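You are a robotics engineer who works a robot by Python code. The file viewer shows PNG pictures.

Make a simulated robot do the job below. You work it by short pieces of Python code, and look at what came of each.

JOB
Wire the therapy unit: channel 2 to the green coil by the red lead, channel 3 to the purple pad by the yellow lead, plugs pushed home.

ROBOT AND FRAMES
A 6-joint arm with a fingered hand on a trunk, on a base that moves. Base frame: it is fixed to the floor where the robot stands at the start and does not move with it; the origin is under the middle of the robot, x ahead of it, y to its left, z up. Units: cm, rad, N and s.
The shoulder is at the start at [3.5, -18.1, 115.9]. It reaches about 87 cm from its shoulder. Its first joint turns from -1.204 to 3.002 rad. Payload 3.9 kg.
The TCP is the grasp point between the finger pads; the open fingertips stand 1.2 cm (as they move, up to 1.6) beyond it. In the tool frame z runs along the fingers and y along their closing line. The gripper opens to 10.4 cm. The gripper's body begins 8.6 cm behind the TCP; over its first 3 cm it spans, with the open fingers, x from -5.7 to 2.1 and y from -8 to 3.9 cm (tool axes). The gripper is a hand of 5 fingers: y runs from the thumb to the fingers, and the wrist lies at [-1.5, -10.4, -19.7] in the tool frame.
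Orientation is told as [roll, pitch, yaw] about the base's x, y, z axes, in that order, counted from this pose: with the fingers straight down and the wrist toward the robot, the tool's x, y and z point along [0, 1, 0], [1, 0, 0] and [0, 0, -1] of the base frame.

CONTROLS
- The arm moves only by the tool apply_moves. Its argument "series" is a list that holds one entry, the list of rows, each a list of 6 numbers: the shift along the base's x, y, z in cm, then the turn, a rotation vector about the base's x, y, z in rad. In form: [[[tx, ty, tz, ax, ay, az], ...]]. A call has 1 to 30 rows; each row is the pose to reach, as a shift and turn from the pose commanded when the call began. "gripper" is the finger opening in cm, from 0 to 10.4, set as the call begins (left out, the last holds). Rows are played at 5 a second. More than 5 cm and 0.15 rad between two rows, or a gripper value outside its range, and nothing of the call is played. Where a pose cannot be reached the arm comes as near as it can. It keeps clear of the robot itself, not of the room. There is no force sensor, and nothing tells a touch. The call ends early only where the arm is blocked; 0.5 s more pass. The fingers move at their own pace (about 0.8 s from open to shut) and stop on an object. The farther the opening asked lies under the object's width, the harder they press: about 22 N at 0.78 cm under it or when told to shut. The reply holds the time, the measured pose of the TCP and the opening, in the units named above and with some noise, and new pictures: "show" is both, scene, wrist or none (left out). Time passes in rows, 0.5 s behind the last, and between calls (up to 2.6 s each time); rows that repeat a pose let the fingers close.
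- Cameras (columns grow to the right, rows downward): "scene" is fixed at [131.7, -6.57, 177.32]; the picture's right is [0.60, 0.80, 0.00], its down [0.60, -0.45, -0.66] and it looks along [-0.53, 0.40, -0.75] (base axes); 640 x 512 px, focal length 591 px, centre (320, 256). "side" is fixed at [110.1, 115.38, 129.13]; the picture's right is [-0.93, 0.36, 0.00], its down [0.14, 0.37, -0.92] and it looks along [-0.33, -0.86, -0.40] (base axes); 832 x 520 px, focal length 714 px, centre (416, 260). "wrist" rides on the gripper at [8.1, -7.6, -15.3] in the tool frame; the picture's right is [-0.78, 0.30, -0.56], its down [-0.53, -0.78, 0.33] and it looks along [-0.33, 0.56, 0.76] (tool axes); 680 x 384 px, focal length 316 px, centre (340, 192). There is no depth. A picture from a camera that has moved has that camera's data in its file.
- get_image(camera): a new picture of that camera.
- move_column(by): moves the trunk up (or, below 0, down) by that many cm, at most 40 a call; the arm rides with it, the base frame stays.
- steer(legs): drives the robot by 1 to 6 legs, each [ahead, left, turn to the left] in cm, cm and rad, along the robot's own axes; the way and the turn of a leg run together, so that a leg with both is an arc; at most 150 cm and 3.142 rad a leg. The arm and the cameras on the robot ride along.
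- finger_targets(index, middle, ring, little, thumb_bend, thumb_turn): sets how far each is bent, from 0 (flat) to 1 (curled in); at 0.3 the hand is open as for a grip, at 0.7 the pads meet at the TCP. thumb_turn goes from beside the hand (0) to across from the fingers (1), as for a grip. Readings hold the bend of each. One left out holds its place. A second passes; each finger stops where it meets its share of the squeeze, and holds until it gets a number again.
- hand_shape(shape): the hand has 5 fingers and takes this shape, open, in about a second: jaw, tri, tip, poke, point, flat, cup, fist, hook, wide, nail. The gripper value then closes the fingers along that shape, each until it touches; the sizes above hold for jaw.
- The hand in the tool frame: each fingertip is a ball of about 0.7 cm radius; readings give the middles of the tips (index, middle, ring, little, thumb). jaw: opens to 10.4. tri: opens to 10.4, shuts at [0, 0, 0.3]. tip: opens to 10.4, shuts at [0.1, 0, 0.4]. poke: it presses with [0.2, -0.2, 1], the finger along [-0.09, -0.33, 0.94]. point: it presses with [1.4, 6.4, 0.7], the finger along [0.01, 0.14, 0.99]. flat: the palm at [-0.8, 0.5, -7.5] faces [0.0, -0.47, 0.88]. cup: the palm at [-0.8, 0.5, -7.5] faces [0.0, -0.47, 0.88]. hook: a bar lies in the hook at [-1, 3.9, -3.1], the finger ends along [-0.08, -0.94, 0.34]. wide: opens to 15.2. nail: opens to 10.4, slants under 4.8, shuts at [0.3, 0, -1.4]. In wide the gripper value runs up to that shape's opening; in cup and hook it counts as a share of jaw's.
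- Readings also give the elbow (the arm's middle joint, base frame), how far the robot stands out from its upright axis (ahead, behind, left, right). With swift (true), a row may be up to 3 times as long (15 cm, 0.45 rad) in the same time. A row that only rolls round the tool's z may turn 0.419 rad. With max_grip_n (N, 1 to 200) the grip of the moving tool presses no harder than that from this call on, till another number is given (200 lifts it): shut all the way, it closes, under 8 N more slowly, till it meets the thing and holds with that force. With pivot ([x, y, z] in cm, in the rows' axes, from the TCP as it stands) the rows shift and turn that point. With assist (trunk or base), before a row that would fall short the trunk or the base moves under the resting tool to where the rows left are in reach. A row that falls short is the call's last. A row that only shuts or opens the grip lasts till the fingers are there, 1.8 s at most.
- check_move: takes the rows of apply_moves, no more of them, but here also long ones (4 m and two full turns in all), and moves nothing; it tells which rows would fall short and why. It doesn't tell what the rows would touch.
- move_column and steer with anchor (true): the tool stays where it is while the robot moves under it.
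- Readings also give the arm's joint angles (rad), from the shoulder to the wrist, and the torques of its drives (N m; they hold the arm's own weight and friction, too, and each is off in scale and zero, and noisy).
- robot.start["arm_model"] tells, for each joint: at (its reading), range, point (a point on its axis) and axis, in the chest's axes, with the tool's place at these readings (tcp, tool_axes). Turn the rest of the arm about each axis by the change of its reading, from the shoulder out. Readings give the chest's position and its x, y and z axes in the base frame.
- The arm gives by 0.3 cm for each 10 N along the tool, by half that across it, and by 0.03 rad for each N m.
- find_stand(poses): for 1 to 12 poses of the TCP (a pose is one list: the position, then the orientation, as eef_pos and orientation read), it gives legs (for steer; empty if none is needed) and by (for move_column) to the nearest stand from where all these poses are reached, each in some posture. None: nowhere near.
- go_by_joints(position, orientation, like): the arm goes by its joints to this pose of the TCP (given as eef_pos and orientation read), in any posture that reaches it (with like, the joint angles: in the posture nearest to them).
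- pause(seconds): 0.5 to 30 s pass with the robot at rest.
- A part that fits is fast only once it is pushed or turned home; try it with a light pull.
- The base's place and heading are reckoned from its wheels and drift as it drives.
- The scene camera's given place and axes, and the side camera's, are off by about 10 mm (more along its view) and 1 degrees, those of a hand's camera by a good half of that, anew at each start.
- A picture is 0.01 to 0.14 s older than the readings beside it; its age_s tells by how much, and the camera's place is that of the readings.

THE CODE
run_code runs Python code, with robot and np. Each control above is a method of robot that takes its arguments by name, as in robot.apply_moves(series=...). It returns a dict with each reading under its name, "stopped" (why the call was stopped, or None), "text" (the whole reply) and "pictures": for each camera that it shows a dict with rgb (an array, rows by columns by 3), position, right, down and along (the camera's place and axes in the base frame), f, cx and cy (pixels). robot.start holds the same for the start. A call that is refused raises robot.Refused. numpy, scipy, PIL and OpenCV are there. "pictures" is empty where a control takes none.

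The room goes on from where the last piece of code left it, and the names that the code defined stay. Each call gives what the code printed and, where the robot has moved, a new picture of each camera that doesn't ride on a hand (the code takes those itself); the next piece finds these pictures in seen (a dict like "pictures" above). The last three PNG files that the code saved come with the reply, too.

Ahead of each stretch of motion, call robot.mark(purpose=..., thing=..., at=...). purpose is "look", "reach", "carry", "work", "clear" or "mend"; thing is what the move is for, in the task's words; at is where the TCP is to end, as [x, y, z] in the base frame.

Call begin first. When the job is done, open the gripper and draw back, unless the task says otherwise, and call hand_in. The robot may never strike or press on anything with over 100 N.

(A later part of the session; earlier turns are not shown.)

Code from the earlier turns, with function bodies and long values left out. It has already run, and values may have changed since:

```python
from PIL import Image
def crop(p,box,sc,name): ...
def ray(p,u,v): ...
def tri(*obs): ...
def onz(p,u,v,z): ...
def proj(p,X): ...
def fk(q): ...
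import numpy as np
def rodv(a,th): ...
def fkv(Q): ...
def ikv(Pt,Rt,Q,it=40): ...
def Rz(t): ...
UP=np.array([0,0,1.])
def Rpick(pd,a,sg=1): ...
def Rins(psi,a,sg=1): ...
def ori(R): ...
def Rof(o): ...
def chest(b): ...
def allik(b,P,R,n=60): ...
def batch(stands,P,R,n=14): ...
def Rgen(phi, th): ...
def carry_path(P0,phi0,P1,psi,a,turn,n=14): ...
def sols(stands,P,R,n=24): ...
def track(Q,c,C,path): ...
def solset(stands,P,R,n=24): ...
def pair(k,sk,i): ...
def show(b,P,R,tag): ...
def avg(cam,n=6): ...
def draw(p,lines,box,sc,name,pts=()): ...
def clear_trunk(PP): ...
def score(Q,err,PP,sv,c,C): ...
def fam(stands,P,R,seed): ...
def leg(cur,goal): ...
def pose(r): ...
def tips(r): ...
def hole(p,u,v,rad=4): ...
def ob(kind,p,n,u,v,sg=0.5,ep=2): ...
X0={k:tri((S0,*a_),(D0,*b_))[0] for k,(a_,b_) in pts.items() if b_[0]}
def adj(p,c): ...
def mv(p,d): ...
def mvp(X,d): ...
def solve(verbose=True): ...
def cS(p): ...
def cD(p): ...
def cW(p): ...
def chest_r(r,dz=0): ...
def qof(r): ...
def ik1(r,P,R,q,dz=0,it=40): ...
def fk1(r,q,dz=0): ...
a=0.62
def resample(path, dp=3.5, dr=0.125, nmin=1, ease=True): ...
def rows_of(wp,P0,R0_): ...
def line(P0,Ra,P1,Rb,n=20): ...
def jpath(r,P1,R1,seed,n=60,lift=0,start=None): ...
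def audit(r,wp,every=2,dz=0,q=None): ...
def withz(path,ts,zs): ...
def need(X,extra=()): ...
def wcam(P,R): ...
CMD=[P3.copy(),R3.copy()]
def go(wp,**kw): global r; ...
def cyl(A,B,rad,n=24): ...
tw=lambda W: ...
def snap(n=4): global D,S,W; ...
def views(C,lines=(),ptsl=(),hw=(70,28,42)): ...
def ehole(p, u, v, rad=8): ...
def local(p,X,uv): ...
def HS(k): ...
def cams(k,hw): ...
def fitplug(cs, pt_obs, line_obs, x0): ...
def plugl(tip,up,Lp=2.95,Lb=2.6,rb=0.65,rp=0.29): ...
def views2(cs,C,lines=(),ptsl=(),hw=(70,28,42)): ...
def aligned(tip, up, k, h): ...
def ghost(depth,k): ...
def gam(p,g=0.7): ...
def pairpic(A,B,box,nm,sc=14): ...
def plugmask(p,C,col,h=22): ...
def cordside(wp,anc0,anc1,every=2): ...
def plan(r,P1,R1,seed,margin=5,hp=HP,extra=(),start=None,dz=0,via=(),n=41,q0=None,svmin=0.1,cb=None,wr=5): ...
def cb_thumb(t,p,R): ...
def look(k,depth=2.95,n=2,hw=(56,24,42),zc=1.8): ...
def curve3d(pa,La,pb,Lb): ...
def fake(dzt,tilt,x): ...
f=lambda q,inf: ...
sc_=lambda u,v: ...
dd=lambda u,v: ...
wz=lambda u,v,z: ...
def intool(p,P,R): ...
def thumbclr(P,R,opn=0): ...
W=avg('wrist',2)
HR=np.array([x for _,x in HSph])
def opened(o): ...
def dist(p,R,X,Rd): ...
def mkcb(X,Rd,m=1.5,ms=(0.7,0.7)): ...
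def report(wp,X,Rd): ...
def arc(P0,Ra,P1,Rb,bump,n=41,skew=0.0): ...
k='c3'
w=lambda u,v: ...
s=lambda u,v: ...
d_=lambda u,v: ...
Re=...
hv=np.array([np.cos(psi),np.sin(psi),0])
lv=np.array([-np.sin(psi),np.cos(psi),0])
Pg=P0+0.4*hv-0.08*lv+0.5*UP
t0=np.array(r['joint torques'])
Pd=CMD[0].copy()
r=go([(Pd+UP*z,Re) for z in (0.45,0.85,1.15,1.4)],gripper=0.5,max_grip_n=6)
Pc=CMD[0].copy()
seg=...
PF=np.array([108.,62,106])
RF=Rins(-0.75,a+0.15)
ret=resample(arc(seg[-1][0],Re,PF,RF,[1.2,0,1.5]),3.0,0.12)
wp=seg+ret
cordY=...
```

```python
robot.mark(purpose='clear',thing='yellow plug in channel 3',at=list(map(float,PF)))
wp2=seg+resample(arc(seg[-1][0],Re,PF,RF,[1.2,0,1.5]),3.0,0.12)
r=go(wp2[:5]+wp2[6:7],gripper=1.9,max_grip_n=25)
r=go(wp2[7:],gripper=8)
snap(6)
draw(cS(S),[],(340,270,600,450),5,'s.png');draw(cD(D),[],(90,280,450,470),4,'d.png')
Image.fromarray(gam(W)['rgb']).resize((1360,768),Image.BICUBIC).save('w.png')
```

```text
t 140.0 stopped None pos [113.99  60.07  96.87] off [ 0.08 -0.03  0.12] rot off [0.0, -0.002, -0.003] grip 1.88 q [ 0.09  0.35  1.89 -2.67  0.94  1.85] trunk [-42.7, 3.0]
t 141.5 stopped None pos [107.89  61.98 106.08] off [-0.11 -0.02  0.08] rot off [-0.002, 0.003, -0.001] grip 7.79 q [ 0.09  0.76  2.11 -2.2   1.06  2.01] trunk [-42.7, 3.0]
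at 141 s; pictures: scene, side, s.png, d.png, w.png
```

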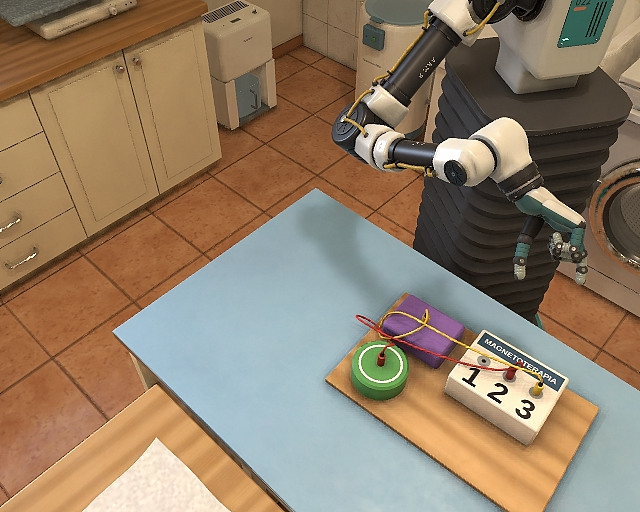

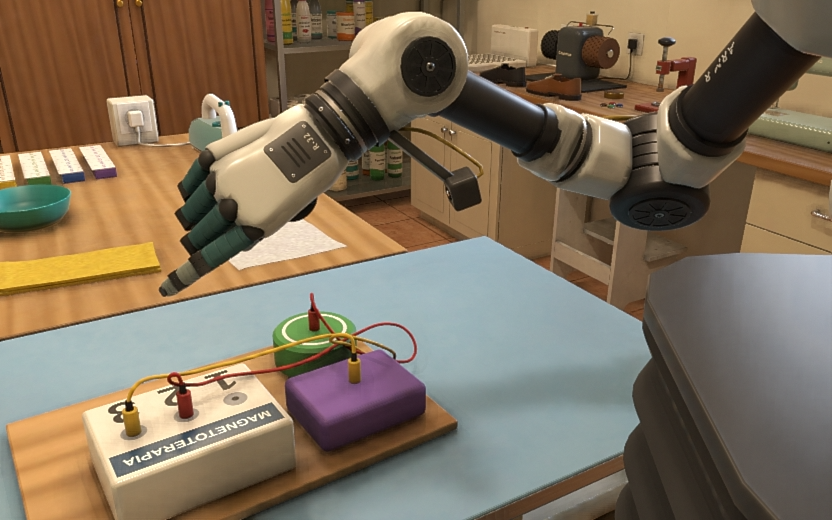

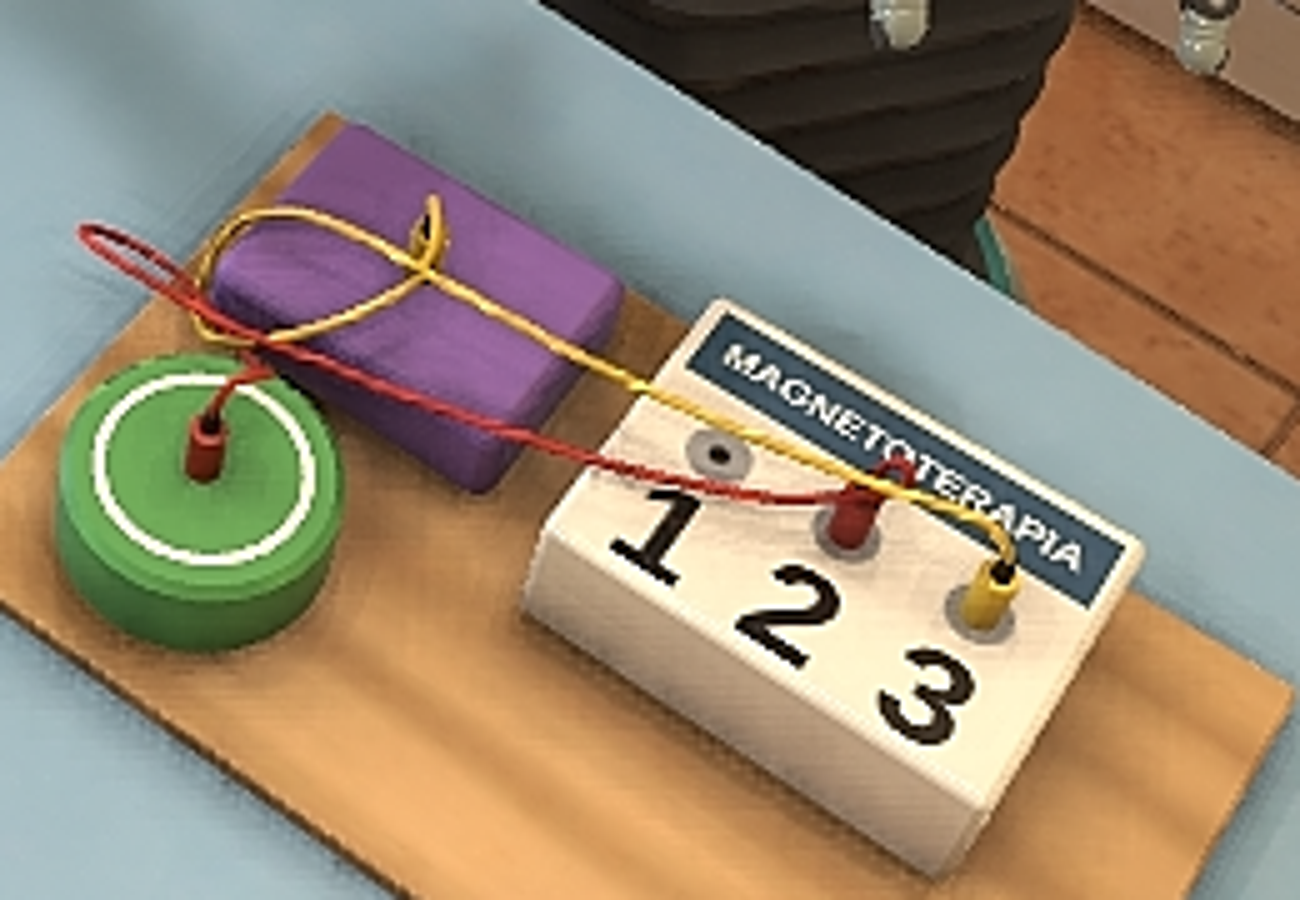

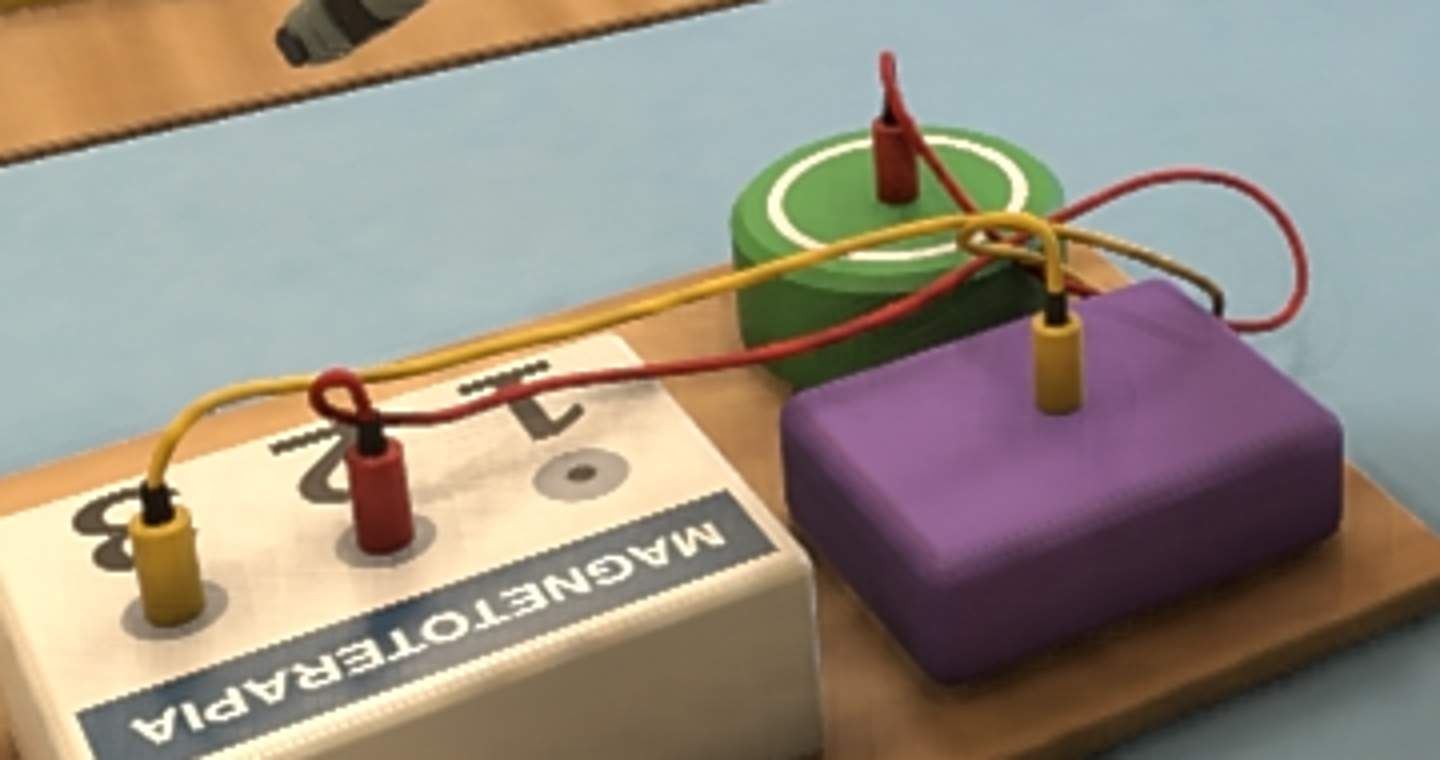

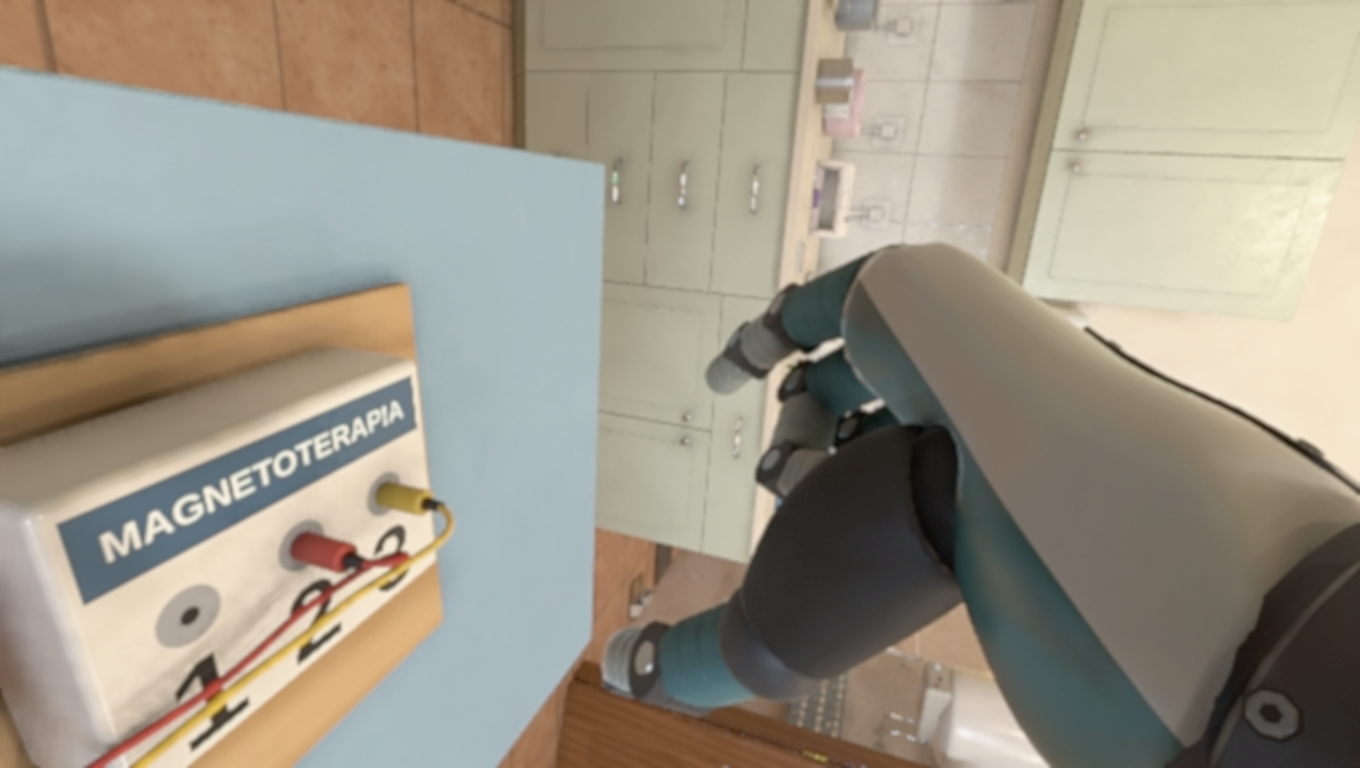

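```python
tiles=[]
for kk in('green','purple','c2','c3'):
    hs,hd=HS(kk);p=local(cD(D),X0[kk],hd);u,v=proj(p,X0[kk]+[0,0,1.5]);box=(int(u-18),int(v-24),int(u-18)+36,int(v-24)+48)
    draw(p,ghost(2.95,kk),box,11,'t.png',[X0[kk]]);tiles.append(np.array(Image.open('t.png')))
import os;os.remove('t.png')
Image.fromarray(np.hstack(tiles)).save('d.png')
Image.fromarray(np.hstack([robot.start['pictures']['scene']['rgb'],S['rgb']])).save('s.png')
Image.fromarray(np.hstack([robot.start['pictures']['side']['rgb'],D['rgb']])).save('w.png')
```

```text
at 141 s; pictures: d.png, s.png, w.png
```

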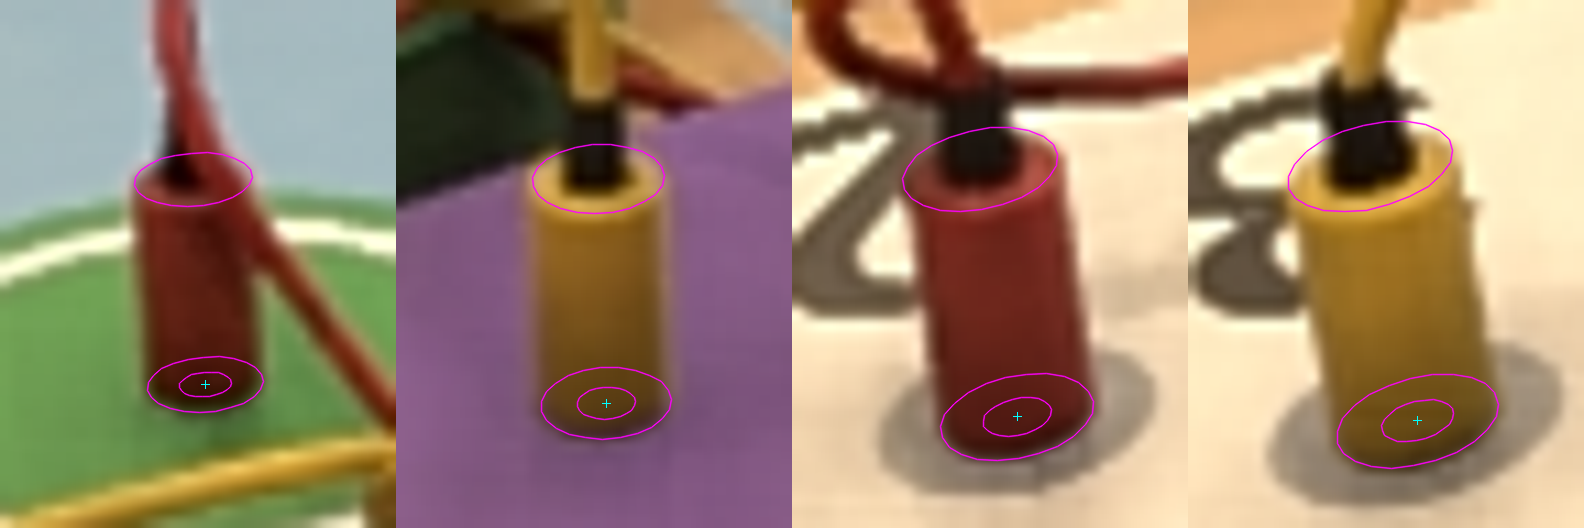

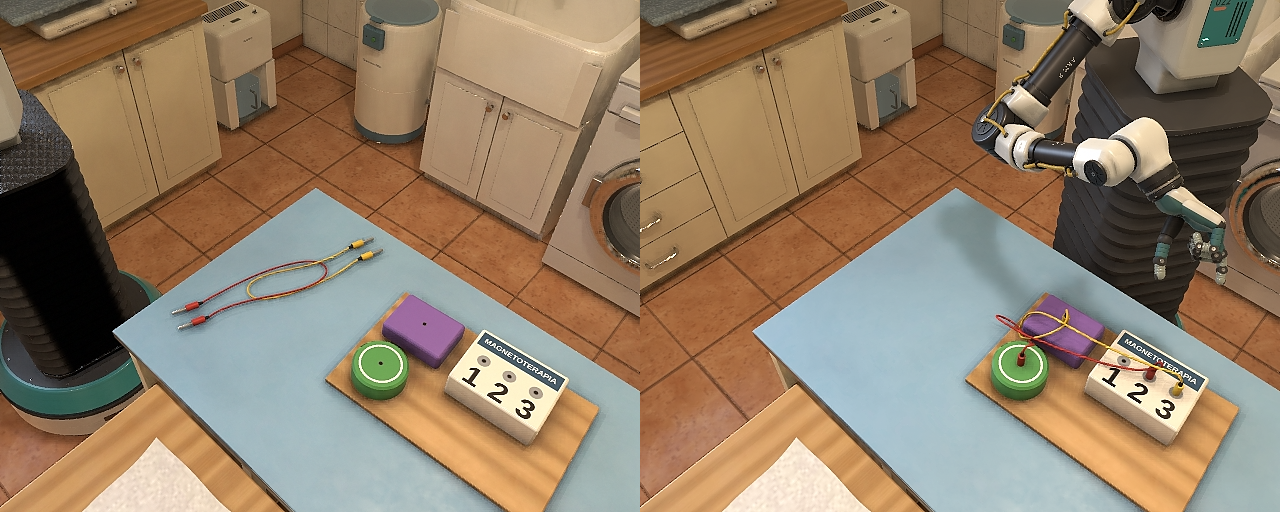

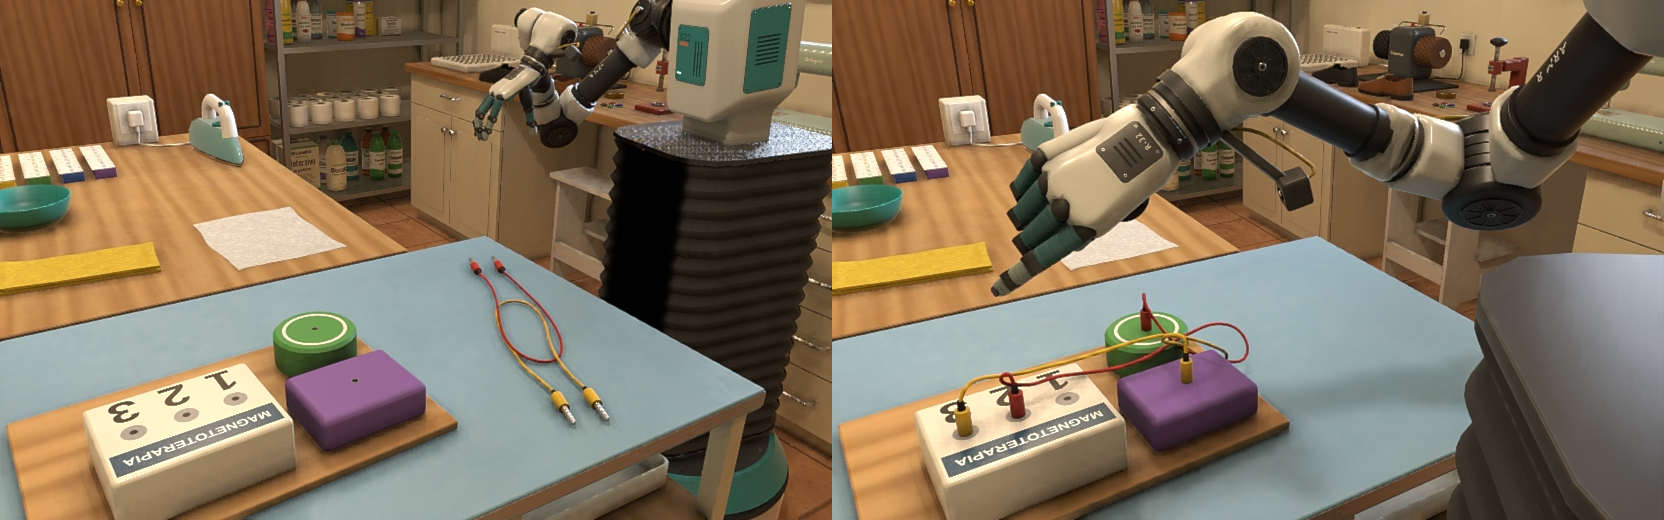

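Request:
hand_in()

```text
Handed in.
```

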